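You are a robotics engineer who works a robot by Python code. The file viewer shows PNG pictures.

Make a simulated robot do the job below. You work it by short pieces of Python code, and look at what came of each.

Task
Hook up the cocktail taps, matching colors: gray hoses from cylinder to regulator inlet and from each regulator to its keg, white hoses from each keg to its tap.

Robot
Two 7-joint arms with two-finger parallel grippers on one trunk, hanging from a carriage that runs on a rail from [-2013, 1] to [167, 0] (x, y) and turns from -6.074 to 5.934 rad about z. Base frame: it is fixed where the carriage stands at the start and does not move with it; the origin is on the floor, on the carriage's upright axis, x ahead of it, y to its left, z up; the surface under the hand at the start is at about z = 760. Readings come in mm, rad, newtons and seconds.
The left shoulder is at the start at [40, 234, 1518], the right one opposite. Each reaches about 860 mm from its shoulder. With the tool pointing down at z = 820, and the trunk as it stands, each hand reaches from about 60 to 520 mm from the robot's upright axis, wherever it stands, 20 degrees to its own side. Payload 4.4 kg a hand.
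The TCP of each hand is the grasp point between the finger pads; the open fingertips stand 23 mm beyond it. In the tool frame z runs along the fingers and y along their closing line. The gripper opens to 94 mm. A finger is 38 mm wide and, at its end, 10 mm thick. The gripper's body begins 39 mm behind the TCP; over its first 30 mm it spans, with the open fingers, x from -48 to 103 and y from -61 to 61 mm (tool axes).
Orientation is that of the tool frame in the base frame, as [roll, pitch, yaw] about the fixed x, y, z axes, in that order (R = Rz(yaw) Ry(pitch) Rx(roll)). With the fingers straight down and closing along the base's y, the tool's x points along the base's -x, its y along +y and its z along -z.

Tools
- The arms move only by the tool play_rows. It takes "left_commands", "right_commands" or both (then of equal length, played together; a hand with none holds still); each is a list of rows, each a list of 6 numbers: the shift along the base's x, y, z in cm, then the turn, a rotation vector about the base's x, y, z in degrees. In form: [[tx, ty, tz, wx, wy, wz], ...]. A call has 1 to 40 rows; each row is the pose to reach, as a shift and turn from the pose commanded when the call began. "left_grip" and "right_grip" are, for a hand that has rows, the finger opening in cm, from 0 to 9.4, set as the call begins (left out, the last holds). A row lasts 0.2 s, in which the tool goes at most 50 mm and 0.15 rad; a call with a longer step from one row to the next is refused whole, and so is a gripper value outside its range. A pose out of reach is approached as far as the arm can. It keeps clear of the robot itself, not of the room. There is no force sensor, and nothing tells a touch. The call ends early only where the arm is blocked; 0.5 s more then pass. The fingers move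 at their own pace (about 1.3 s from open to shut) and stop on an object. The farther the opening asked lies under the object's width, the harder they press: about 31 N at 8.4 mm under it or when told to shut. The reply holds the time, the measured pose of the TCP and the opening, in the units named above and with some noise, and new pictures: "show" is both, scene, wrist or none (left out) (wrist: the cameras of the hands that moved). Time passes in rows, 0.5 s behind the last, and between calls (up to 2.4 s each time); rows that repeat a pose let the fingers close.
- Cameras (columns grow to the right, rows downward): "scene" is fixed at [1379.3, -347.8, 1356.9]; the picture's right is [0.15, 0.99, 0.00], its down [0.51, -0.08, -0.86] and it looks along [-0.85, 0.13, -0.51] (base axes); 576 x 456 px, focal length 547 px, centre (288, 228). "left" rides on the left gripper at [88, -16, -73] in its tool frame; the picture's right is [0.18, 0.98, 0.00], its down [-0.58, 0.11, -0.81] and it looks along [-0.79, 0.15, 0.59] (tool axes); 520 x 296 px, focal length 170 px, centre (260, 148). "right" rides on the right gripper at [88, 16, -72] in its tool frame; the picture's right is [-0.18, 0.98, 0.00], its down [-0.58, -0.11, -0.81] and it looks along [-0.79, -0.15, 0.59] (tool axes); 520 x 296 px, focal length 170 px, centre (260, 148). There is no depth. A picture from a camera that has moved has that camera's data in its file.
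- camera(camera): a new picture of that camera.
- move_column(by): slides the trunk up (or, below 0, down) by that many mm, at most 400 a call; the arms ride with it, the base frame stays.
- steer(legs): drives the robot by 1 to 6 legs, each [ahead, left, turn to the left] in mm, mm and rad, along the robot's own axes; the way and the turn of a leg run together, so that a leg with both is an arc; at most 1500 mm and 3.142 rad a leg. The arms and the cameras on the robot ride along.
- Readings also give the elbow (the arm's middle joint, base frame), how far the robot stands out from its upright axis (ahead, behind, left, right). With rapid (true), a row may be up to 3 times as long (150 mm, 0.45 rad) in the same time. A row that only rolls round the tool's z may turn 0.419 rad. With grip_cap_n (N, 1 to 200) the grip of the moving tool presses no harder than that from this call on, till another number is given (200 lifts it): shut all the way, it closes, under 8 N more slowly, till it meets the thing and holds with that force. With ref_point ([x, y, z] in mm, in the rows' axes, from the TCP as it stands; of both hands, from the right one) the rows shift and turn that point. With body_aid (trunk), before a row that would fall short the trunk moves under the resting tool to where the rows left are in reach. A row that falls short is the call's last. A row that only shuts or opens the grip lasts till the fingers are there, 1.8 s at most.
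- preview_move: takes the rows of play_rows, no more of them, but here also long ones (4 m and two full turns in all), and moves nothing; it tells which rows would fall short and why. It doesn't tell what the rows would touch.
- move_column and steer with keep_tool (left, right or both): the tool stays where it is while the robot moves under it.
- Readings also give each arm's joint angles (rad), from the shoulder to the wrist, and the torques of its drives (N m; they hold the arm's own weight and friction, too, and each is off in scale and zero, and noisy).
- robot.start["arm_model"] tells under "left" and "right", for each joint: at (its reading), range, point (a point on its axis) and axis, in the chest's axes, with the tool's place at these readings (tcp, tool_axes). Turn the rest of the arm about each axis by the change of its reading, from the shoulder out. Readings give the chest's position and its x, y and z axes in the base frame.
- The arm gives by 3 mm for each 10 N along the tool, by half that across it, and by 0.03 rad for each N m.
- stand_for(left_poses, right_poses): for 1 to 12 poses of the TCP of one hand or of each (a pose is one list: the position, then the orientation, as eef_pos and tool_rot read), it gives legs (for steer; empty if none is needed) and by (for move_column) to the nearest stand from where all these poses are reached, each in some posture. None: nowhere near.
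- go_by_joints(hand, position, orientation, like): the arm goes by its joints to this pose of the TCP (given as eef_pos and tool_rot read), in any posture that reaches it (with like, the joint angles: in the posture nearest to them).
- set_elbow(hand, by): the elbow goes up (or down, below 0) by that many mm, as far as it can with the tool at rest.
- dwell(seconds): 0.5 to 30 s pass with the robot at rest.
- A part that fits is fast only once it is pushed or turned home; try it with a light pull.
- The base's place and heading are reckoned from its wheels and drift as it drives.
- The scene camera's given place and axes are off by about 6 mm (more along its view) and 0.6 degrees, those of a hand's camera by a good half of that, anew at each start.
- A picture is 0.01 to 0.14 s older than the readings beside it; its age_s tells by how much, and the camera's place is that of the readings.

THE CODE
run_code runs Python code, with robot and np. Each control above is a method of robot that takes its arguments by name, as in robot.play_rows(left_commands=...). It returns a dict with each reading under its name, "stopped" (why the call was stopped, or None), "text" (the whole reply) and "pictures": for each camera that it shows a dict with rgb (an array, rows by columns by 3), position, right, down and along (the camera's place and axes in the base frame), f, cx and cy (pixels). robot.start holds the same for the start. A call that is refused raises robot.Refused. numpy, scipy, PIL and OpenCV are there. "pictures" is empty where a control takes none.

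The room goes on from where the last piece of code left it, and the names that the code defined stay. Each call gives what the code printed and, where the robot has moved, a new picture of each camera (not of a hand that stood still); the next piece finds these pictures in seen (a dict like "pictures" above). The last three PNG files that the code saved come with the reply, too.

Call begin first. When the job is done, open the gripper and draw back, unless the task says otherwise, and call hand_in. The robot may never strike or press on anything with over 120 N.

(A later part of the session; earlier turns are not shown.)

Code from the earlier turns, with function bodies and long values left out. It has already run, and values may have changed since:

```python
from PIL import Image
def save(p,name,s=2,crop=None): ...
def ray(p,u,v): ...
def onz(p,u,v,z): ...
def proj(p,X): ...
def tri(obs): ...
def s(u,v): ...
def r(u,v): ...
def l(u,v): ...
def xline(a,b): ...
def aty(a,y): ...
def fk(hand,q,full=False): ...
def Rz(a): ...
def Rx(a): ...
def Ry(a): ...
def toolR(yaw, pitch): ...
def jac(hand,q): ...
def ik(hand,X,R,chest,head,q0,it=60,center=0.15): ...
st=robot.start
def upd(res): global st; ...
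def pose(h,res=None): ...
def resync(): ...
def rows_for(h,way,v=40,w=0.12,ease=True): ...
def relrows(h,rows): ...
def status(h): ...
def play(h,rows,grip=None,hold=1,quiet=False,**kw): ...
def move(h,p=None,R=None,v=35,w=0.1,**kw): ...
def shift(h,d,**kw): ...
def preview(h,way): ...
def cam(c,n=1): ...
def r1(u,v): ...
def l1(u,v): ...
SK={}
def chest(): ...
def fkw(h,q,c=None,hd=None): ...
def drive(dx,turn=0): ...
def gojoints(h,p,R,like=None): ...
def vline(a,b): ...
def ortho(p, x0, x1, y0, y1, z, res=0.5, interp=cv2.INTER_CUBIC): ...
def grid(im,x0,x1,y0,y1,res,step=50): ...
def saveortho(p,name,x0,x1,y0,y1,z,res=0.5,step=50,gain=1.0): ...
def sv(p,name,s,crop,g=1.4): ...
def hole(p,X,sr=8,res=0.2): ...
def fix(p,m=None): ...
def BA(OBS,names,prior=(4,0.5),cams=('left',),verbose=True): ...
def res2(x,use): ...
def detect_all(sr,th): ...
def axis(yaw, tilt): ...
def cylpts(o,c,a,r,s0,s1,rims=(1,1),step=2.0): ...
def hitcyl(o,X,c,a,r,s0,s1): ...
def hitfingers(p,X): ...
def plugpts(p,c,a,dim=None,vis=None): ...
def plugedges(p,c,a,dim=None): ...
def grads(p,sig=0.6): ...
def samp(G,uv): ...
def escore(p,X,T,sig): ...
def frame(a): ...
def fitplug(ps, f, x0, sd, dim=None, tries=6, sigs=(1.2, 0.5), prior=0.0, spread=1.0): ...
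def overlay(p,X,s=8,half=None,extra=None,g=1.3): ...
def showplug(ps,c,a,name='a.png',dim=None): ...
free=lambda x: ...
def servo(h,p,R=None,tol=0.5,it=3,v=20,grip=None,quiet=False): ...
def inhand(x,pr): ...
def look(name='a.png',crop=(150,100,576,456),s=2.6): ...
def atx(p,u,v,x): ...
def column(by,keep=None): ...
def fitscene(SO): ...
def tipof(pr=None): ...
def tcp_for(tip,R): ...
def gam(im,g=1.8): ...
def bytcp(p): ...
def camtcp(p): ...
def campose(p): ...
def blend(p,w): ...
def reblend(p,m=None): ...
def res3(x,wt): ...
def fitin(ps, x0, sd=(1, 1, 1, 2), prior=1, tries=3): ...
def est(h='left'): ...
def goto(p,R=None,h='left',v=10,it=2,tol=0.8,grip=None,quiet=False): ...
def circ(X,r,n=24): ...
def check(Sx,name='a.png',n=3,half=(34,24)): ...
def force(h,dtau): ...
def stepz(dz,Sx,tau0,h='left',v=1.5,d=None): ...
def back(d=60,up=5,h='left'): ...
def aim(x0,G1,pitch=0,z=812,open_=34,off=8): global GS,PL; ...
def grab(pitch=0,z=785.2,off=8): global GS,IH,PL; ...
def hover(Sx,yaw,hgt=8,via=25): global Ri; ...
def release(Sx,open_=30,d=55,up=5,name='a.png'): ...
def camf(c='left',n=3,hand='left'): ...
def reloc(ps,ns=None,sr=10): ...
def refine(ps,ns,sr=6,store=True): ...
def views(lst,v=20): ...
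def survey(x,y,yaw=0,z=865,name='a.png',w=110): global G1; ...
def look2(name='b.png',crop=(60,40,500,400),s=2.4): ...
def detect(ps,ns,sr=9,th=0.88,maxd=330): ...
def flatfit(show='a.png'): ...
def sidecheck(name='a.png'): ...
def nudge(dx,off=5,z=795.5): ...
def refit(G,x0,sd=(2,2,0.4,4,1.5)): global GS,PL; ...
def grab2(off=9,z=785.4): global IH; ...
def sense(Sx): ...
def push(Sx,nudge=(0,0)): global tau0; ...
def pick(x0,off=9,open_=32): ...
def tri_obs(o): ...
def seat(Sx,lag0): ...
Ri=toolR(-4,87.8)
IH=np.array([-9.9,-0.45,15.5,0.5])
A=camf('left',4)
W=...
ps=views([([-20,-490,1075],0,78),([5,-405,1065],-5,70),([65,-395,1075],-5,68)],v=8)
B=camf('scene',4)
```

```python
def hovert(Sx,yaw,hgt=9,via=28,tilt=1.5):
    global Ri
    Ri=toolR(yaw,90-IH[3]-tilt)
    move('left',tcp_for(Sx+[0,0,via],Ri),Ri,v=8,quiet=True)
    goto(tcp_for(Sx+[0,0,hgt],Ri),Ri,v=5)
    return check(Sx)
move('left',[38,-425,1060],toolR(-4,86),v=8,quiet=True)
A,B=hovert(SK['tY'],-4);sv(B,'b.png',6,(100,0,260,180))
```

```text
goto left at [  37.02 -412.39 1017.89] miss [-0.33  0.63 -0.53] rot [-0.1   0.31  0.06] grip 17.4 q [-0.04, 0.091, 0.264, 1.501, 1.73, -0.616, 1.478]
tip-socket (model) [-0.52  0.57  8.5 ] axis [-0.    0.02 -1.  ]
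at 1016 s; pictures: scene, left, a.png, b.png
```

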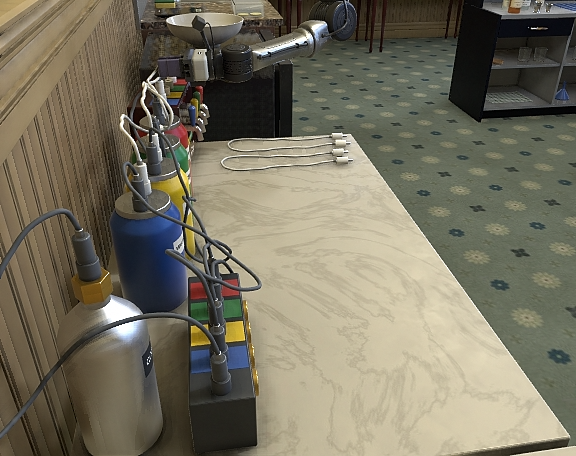

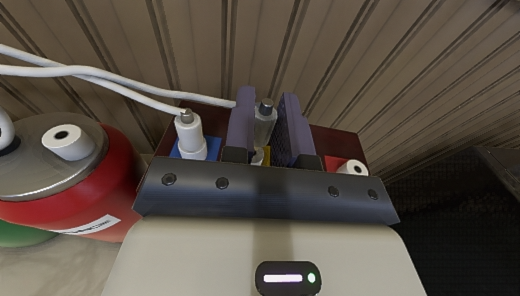

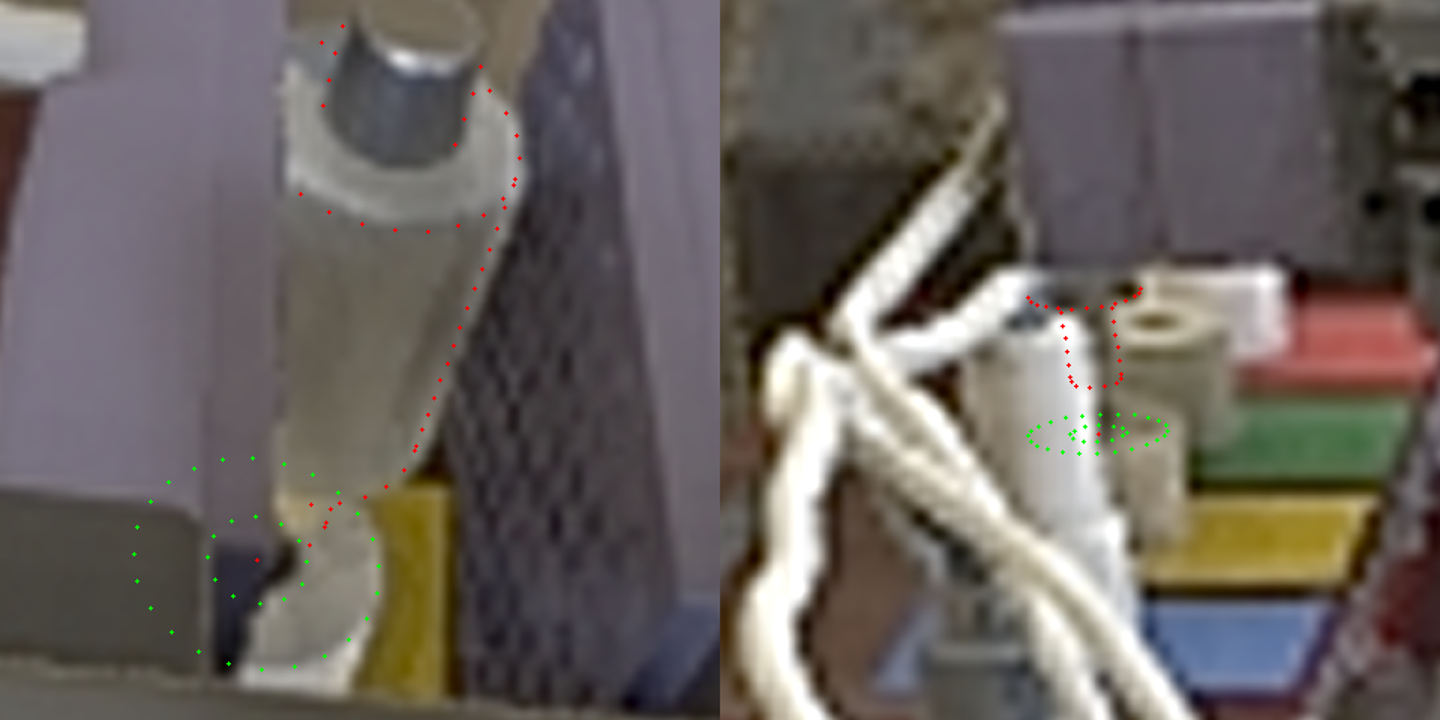

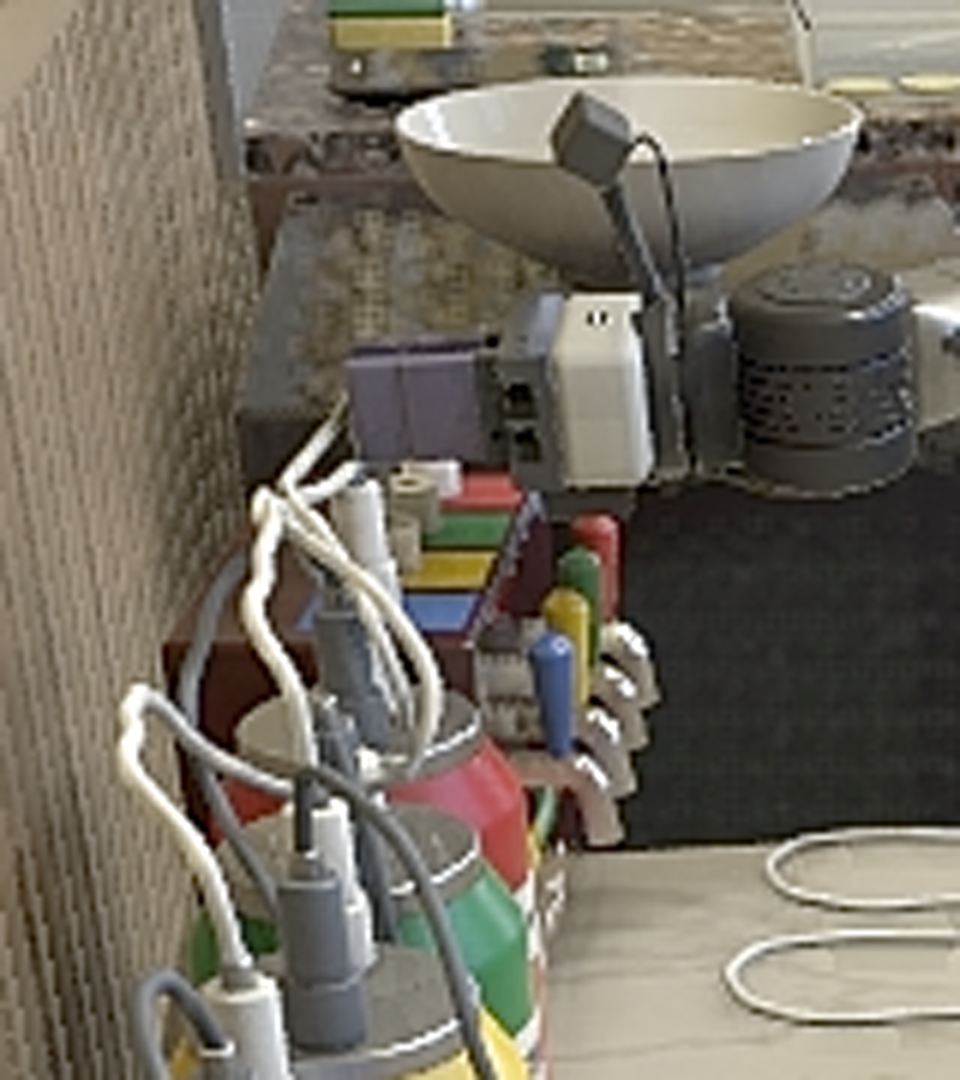

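```python
FM=15
ok=push(SK['tY'],(0.3,-0.5));print(ok)
if ok: release(SK['tY'],open_=28,d=50,up=30);look2()
```

```text
push (tip z, lag, Fz) [(3.3, 0.9, 0), (2.3, 1.9, 0), (-0.8, 0.9, 0), (-2.9, 0.8, 0), (-4.1, 1.5, -3), (-5.2, 2.4, -4), (-7.7, 1.9, -4), (-8.0, 3.5, -6), (-9.1, 4.4, -9), (-11.8, 3.7, -11), (-13.5, 4.0, -9), (-14.8, 4.7, -12), (-14.7, 6.7, -18)] tip [  0.65  -0.84 -14.71]
pull [(-14.8, 1.3, -7), (-14.8, 0.1, -5), (-15.1, -1.3, 0), (-14.2, -1.6, 3)]
press -15.0 -13
rest -14.4 [-1. -1. -5.]
HELD
True
at 1033 s; pictures: scene, left, c.png, a.png, b.png
```

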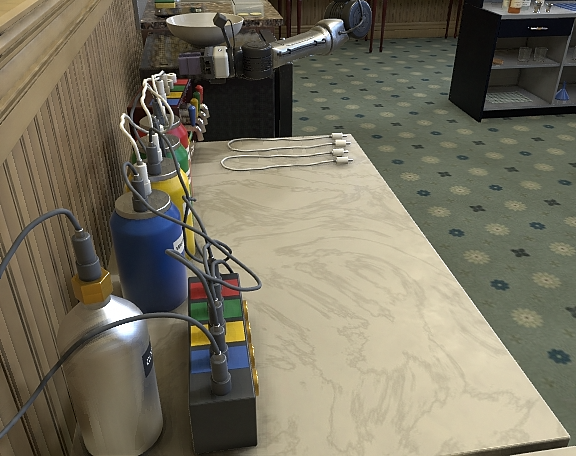

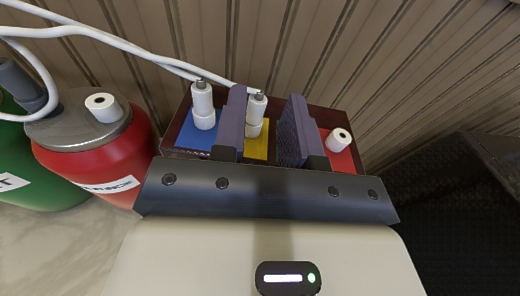

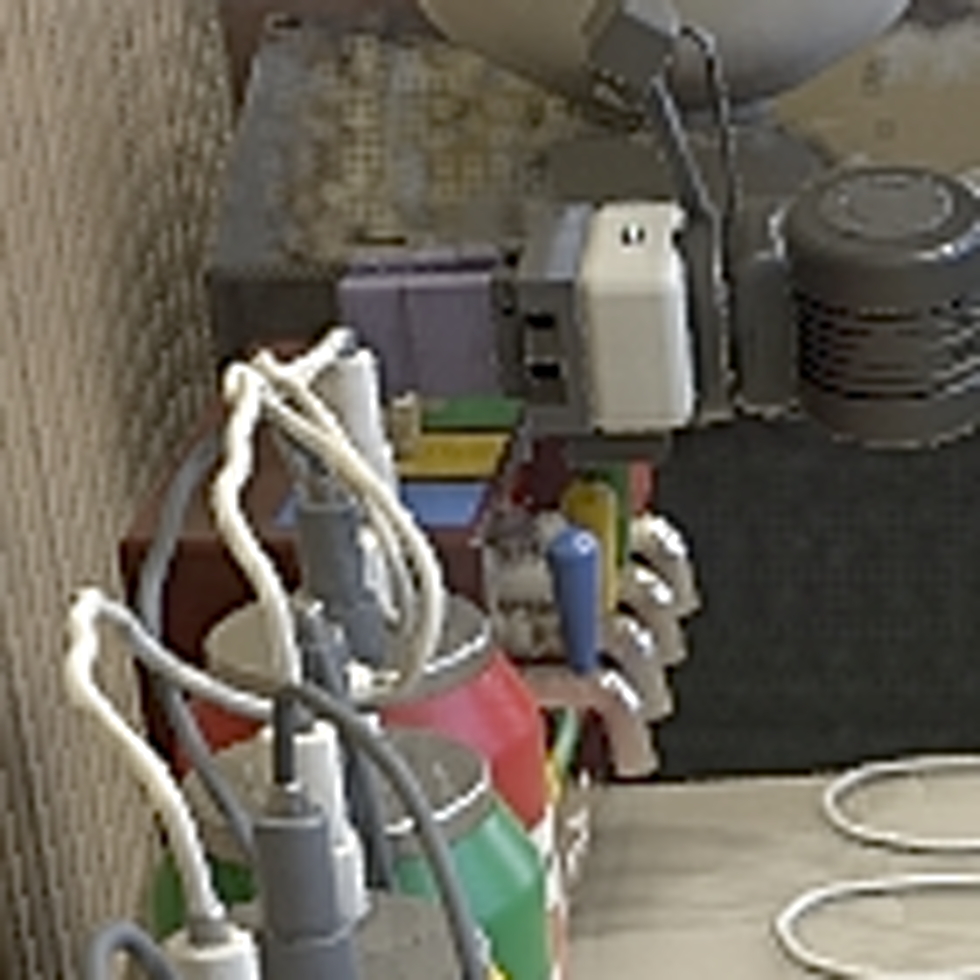

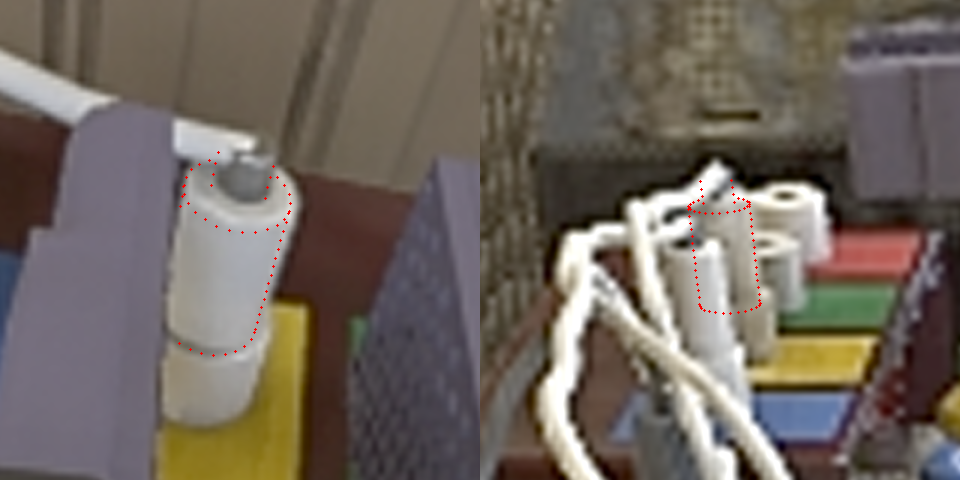

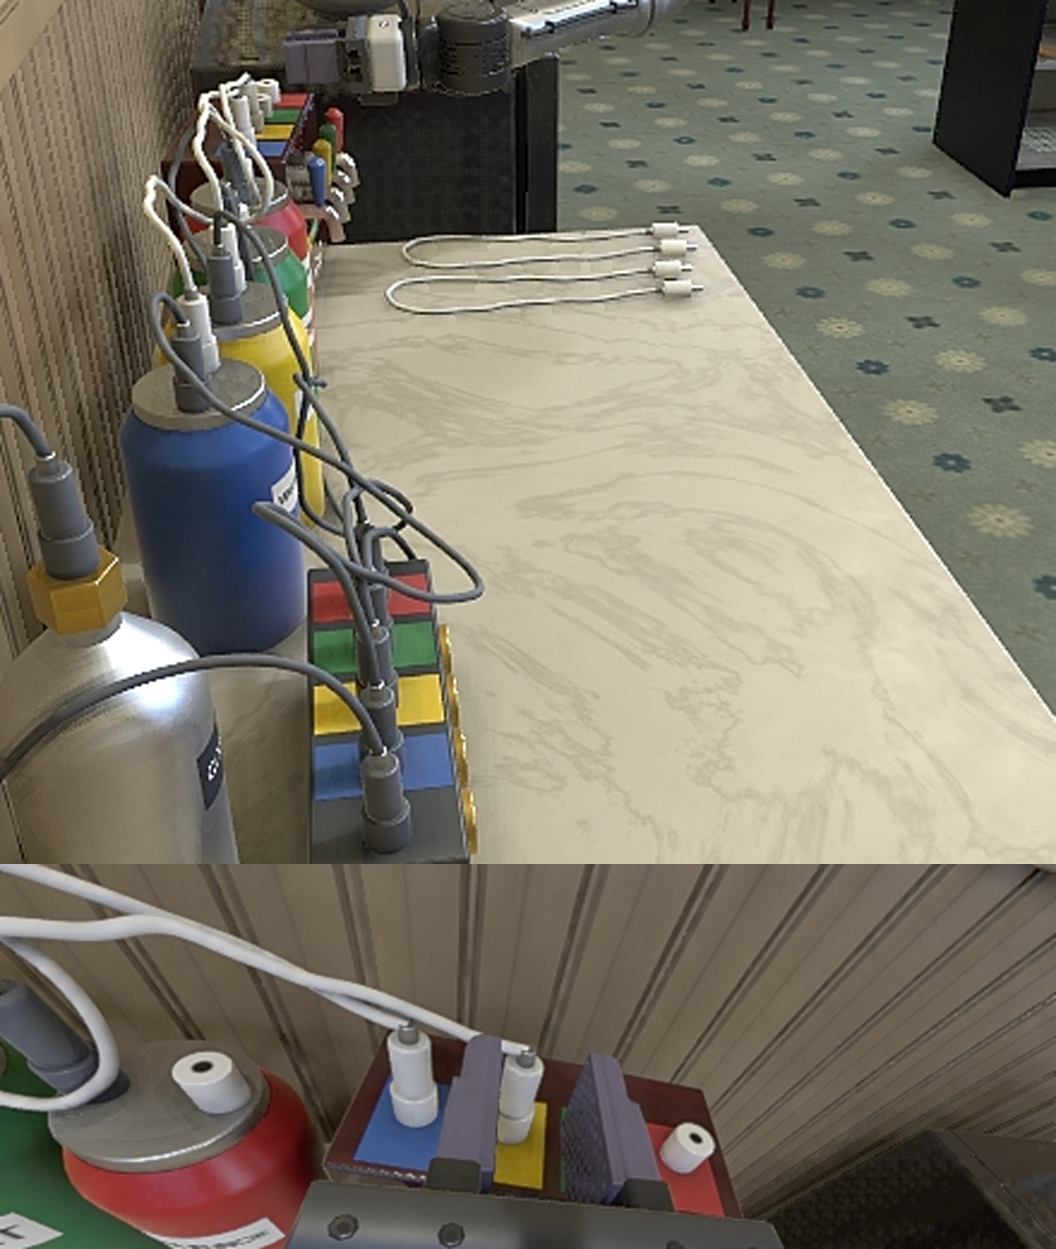

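```python
back(100,30)
move('left',[120,-260,1090],toolR(0,70),v=20,grip=70,quiet=True)
drive(-345-chest()[0][0])
print(preview('left',[([312,-370,1090],toolR(0,66)),([312,-420,1060],toolR(0,89)),([312,-420,985],toolR(0,89))]))
ps=views([([250,-375,1105],0,62),([320,-385,1105],0,62)],v=15)
Image.fromarray(np.vstack([p['rgb'][:200] for p in ps])).resize((1560,1200),Image.BICUBIC).save('b.png')
reloc(ps,['kGw','kRw','tG','tR'])
move('left',[150,-120,1030],toolR(0,45),v=22,quiet=True)
survey(93,5,3)
```

```text
robot [-341.9, 0.1, -1.291] chest (array([-341.8,   -0.6, 1454.6]), np.float64(-1.2936505451314688)) out [449.0, 137.0, 537.0, 552.0]
every row is in reach
None
reloc 1 obs; shift [-0.94  1.37] deg -0.04 res [('kRw', [0.0, 0.0])]
[-0.888, 0.318, 0.29, 1.723, 1.281, -0.457, 2.035]
at 1049 s; pictures: scene, right, left, b.png, a.png
```

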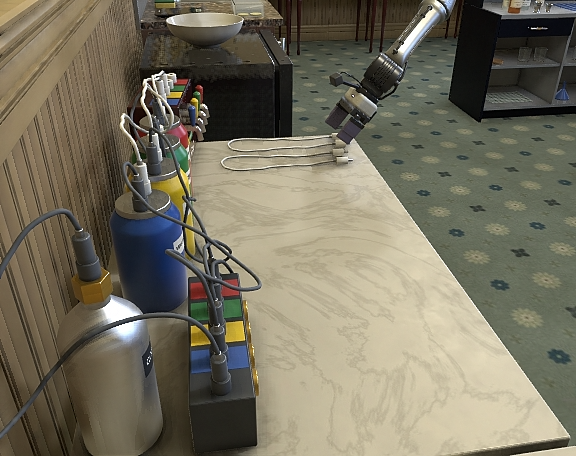

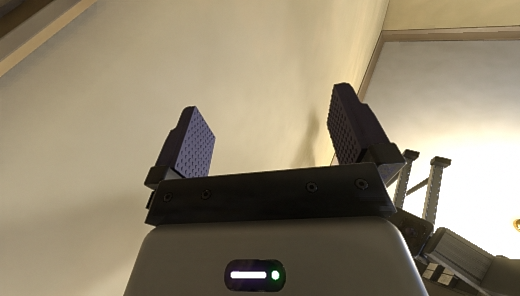

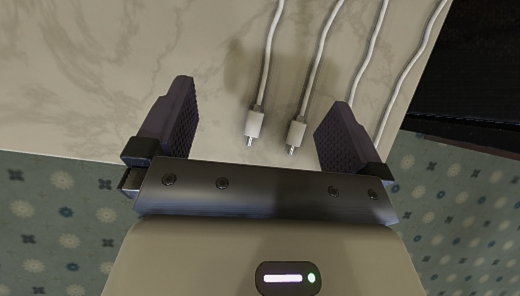

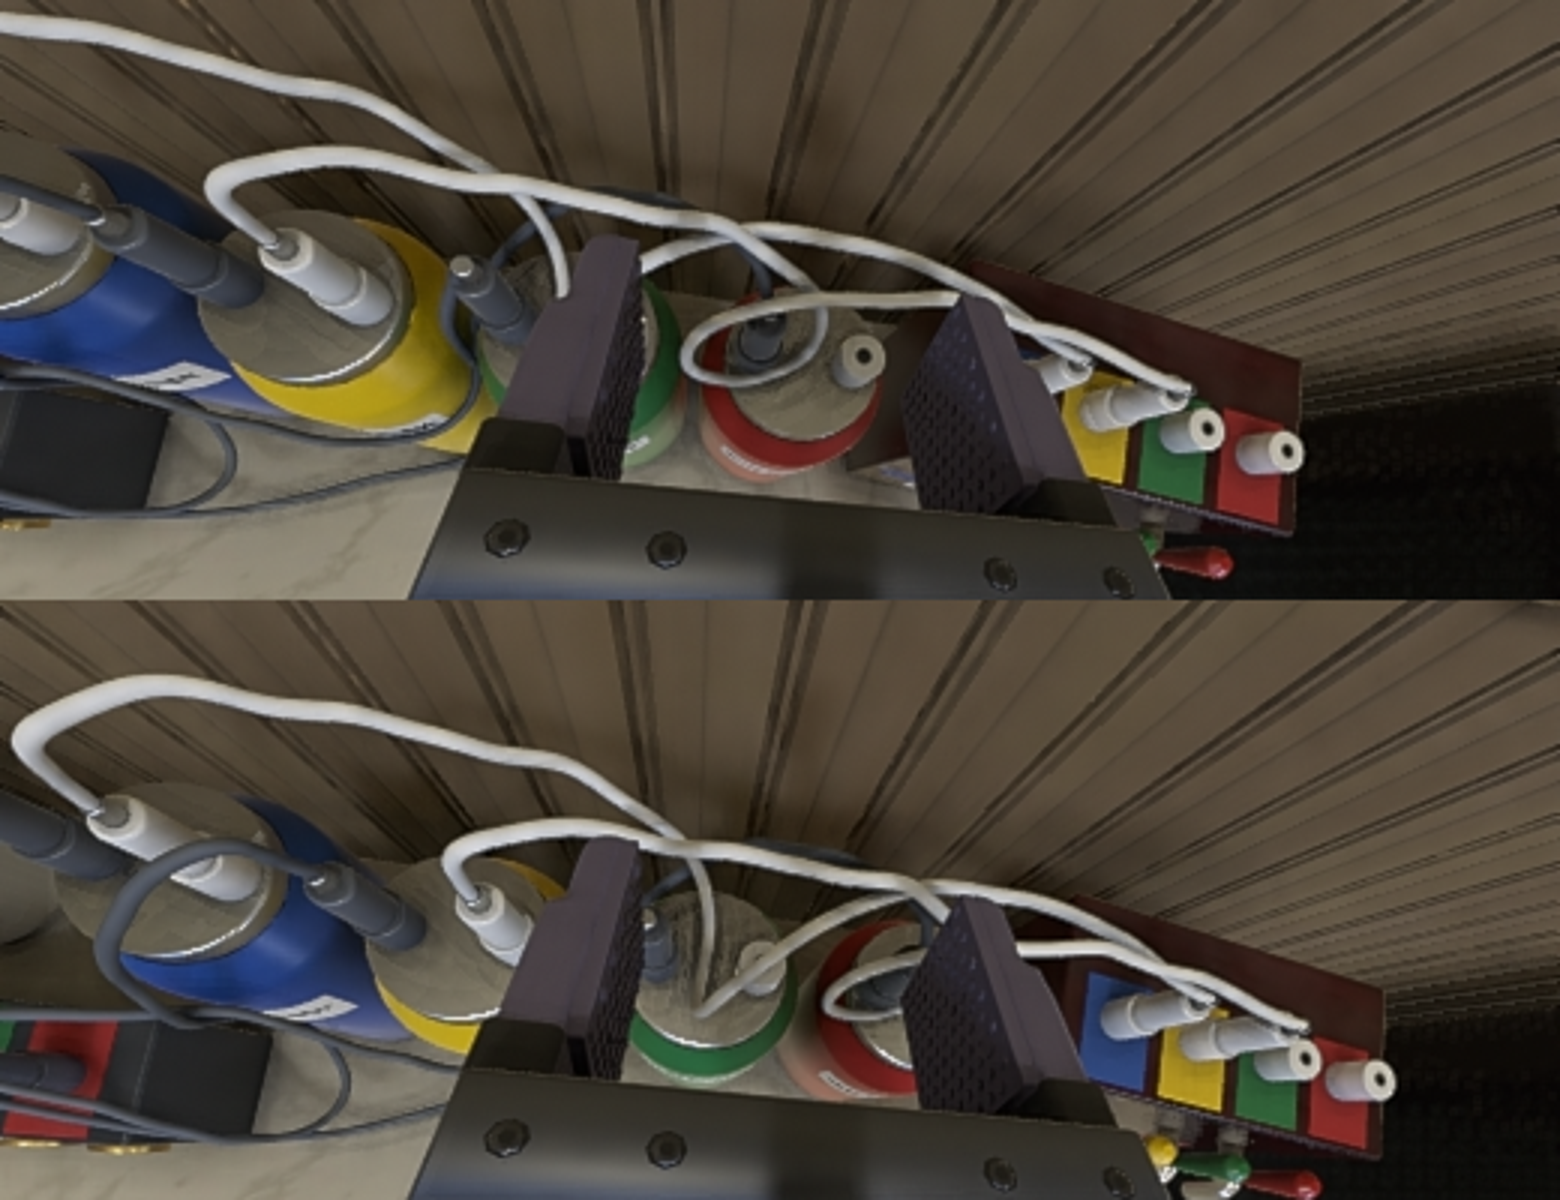

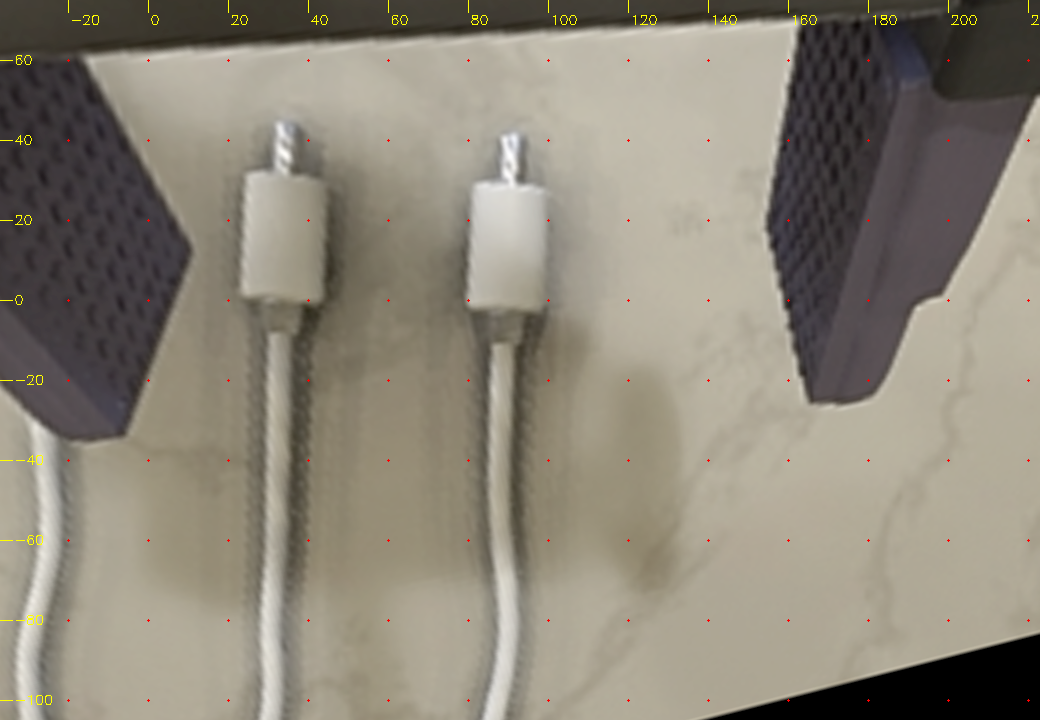

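```python
B=camf('scene',4)
import cv2
s=12;x0,y0=130,70
im=np.array(Image.fromarray(B['rgb'][y0:150,x0:200]).resize((70*s,80*s),Image.BICUBIC))
cols=[(255,0,0),(0,255,0),(0,0,255),(255,0,255),(255,128,0)]
for (u,v),c in zip([(233.5,138),(243,130),(253,122),(275,106.5),(277,135)],cols):
    for z in range(960,1051,10):
        P=onz(ps[1],u,v,z);uv=proj(B,P)
        cv2.circle(im,(int((uv[0]-x0+0.5)*s),int((uv[1]-y0+0.5)*s)),5 if z==1000 else 2,c,-1)
    print((u,v),onz(ps[1],u,v,980),onz(ps[1],u,v,1000),onz(ps[1],u,v,1020))
Image.fromarray(im).save('b.png')
```

```text
(233.5, 138) [ 339.63 -403.82  980.  ] [ 339.44 -400.1  1000.  ] [ 339.25 -396.37 1020.  ]
(243, 130) [ 327.71 -416.84  980.  ] [ 328.53 -412.01 1000.  ] [ 329.35 -407.19 1020.  ]
(253, 122) [ 314.72 -430.36  980.  ] [ 316.64 -424.39 1000.  ] [ 318.56 -418.42 1020.  ]
(275, 106.5) [ 284.34 -458.44  980.  ] [ 288.83 -450.09 1000.  ] [ 293.32 -441.75 1020.  ]
(277, 135) [ 277.97 -415.8   980.  ] [ 283.   -411.06 1000.  ] [ 288.03 -406.33 1020.  ]
at 1049 s; pictures: b.png
```

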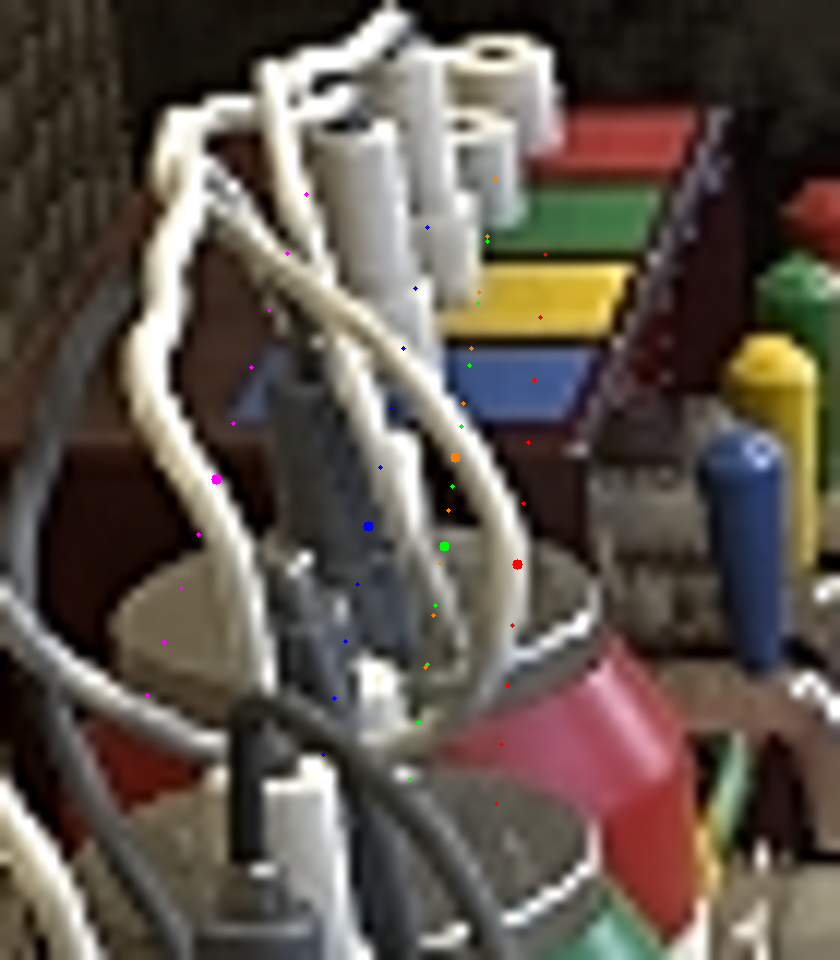

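```python
pick([89.8,13.5,769.3,-1.5,0],off=9,open_=32);IH[1]=-0.45
```

```text
plug [ 89.91  12.31 769.97  -2.46   0.22] -4.24 q [-0.641, 0.269, 0.236, 1.656, 0.403, -1.089, 2.562]
at [ 88.97   2.73 786.02] plug before closing, tool frame [-7.15 -0.94 14.86] tilt 2.9 skew -0.2
grip 17.4
IH [-6.96 -0.31 14.57  2.95] -4.06
flat: zt 16.8 tl -0.0 -> [-8.59  0.26 16.37 -0.03] -3.39
IH used [-8.1   0.09 15.83  0.86]
at 1059 s; pictures: scene, left, b.png, a.png
```

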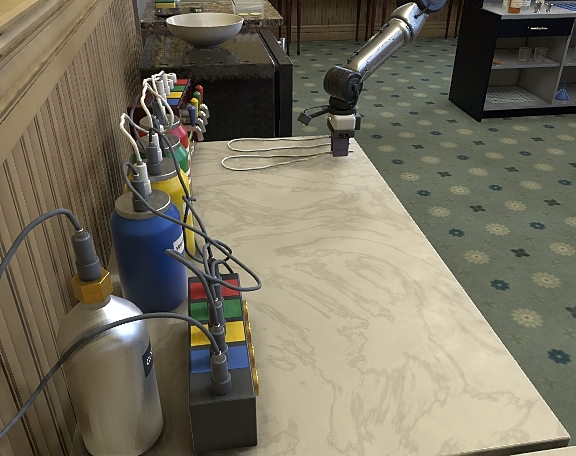

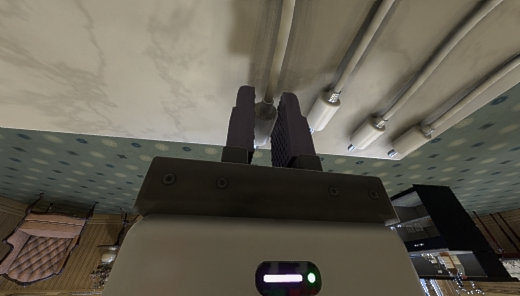

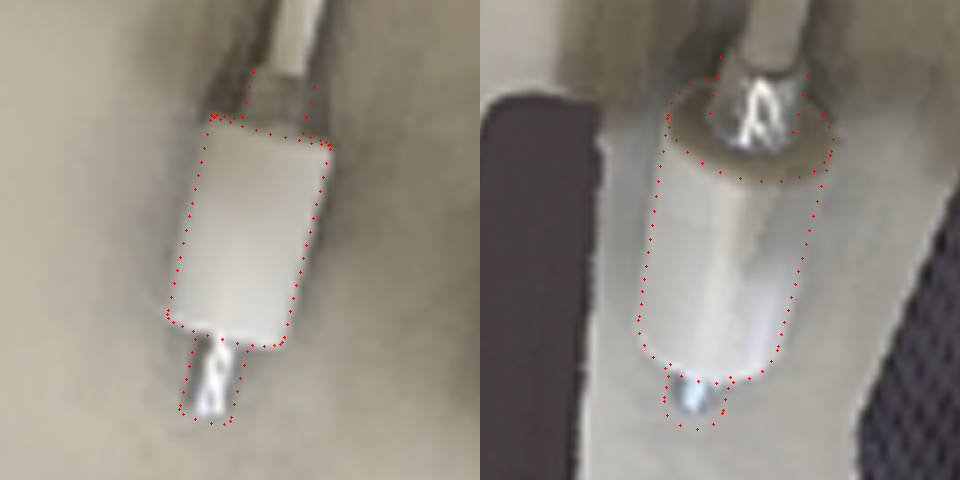

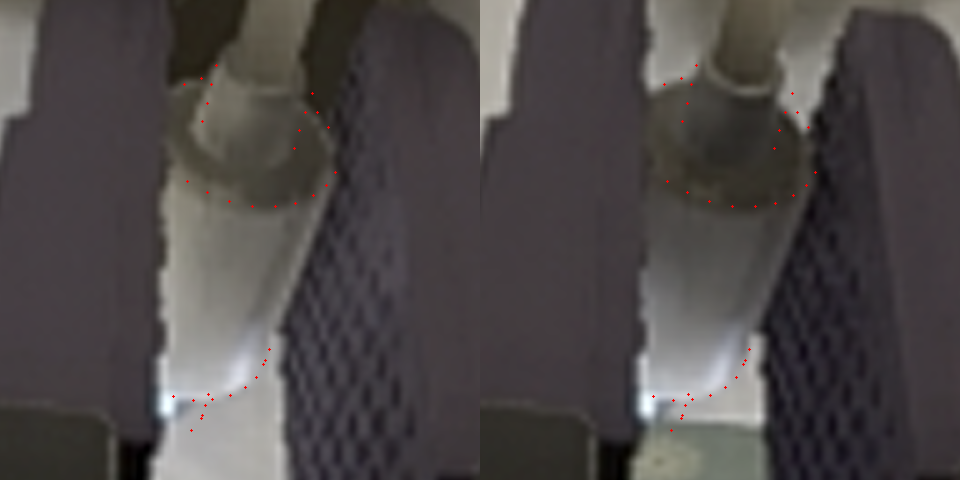

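```python
IH=np.array([-8.2,-0.45,16.0,0.6])
move('left',[140,-20,890],toolR(0,25),v=12,quiet=True)
move('left',[230,-130,1020],toolR(-6,70),v=14,quiet=True)
ps=views([([290,-290,1050],-6,78),([314,-350,1024],-3,89)],v=12)
reloc(ps,['kGw','kRw']);print(SK['kGw']);look2()
```

```text
reloc 1 obs; shift [-0.1  -0.08] deg -0.04 res [('kGw', [-0.0, 0.0])]
[ 312.46 -435.84  970.  ]
at 1070 s; pictures: scene, left, b.png
```

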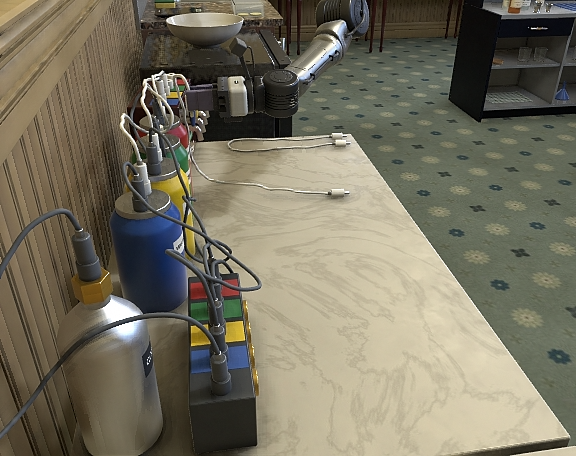

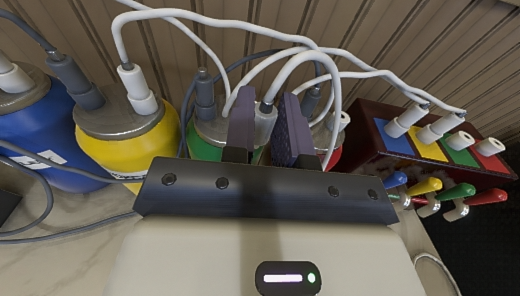

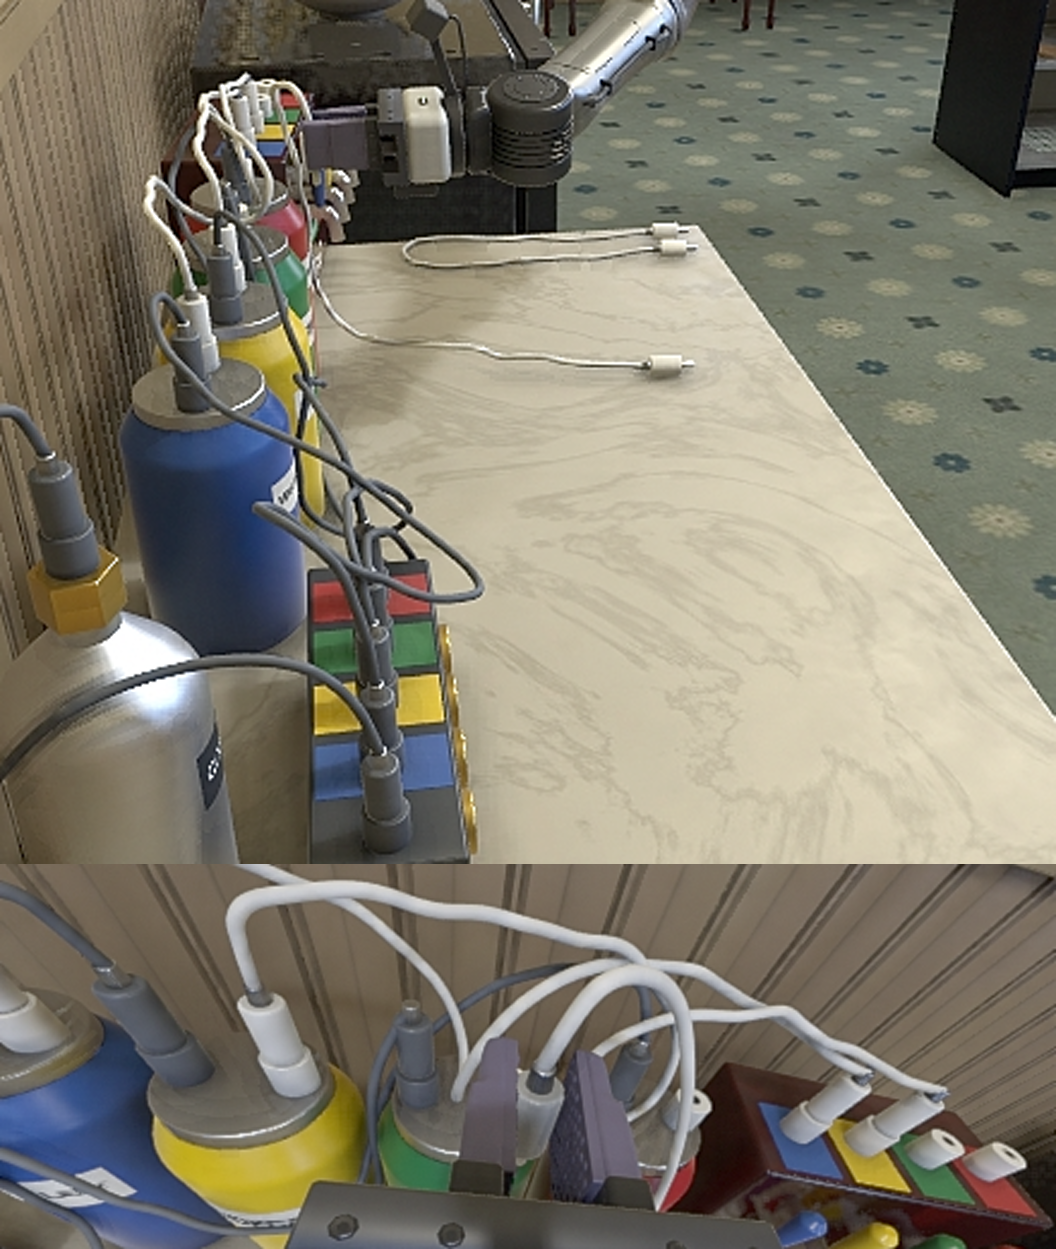

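```python
Ri=toolR(-3,90-IH[3])
move('left',tcp_for(SK['kGw']+[0,25,15],Ri),Ri,v=6,quiet=True);p1=camf()
move('left',tcp_for(SK['kGw']+[0,-6,15],Ri),Ri,v=4,quiet=True)
goto(tcp_for(SK['kGw']+[0,0,9],Ri),Ri,v=3)
A,B=check(SK['kGw']);sv(A,'b.png',4,(110,10,420,200));sv(B,'c.png',7,(110,50,250,190))
```

```text
goto left at [ 313.05 -419.22 1016.44] miss [0.21 0.71 0.07] rot [ 0.21 -0.09  0.19] grip 17.4 q [0.356, 0.386, 0.452, 0.773, 1.937, -0.97, 1.215]
tip-socket (model) [0.32 0.85 9.02] axis [ 0.  0. -1.]
at 1079 s; pictures: scene, left, a.png, b.png, c.png
```

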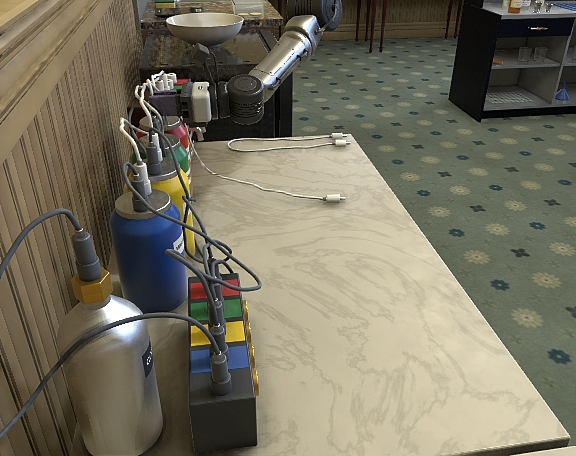

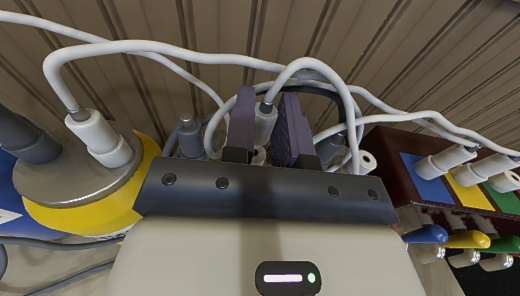

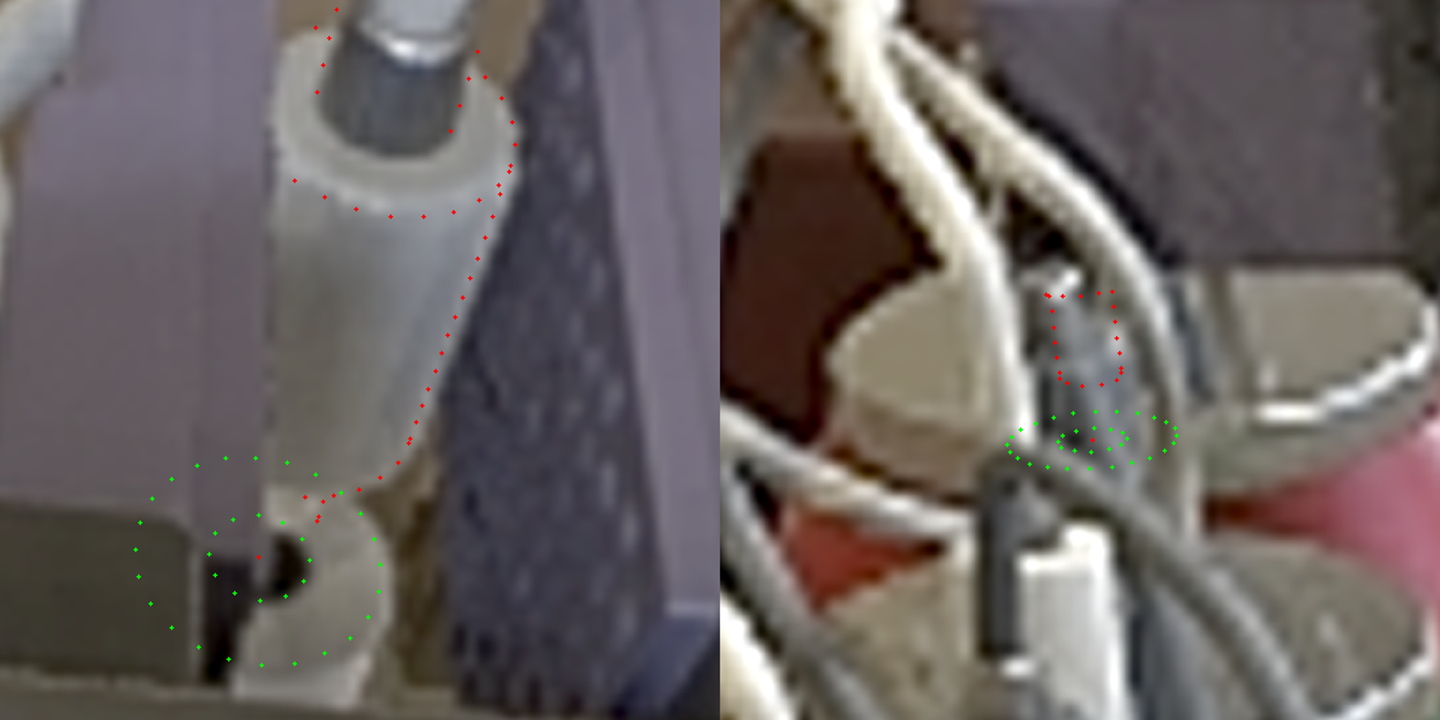

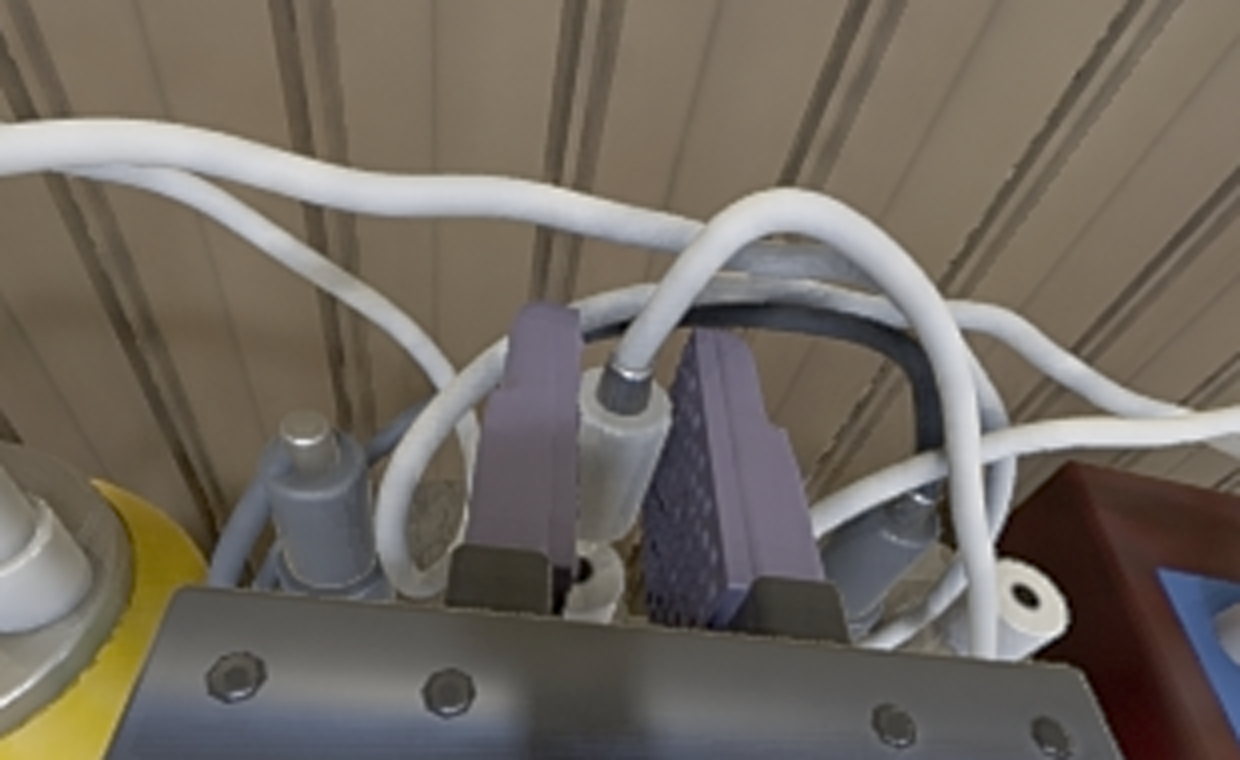

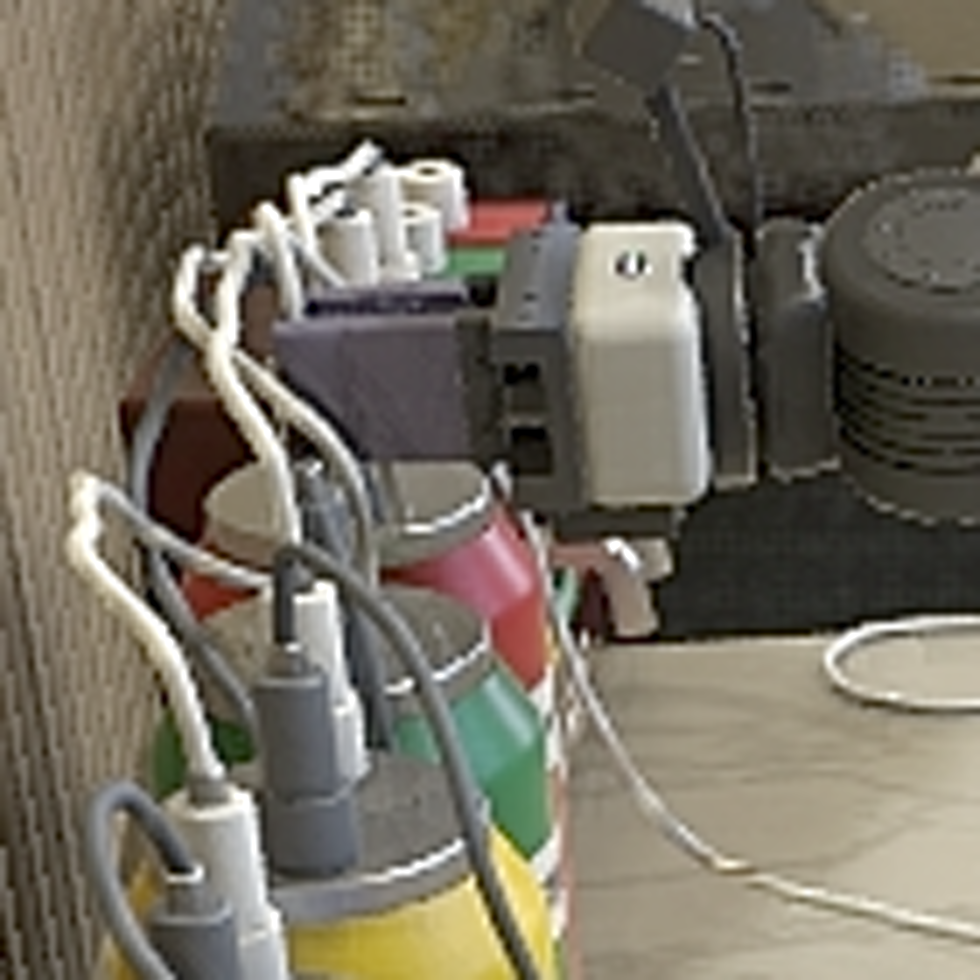

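```python
FM=18
ok=push(SK['kGw'],(-0.7,-0.6));print(ok)
if ok: release(SK['kGw'],open_=28);look2()
```

```text
push (tip z, lag, Fz) [(1.8, -0.2, 0), (-0.6, -0.7, -3), (-0.9, 0.9, -6), (-1.8, 2.0, -9), (-7.1, -1.2, -3), (-8.3, -0.4, -6), (-8.9, 1.0, -10), (-11.2, 0.7, -11), (-13.3, 0.5, -11), (-13.2, 2.6, -14), (-13.5, 4.2, -19)] tip [ -0.09   0.31 -13.52]
pull [(-13.5, 1.3, -17), (-13.9, -0.2, -13), (-13.8, -1.2, -9), (-13.3, -1.9, -4), (-14.1, -3.8, 1)]
press -14.1 -16
rest -14.1 [ 11. -11. -15.]
HELD
True
at 1095 s; pictures: scene, left, c.png, a.png, b.png
```

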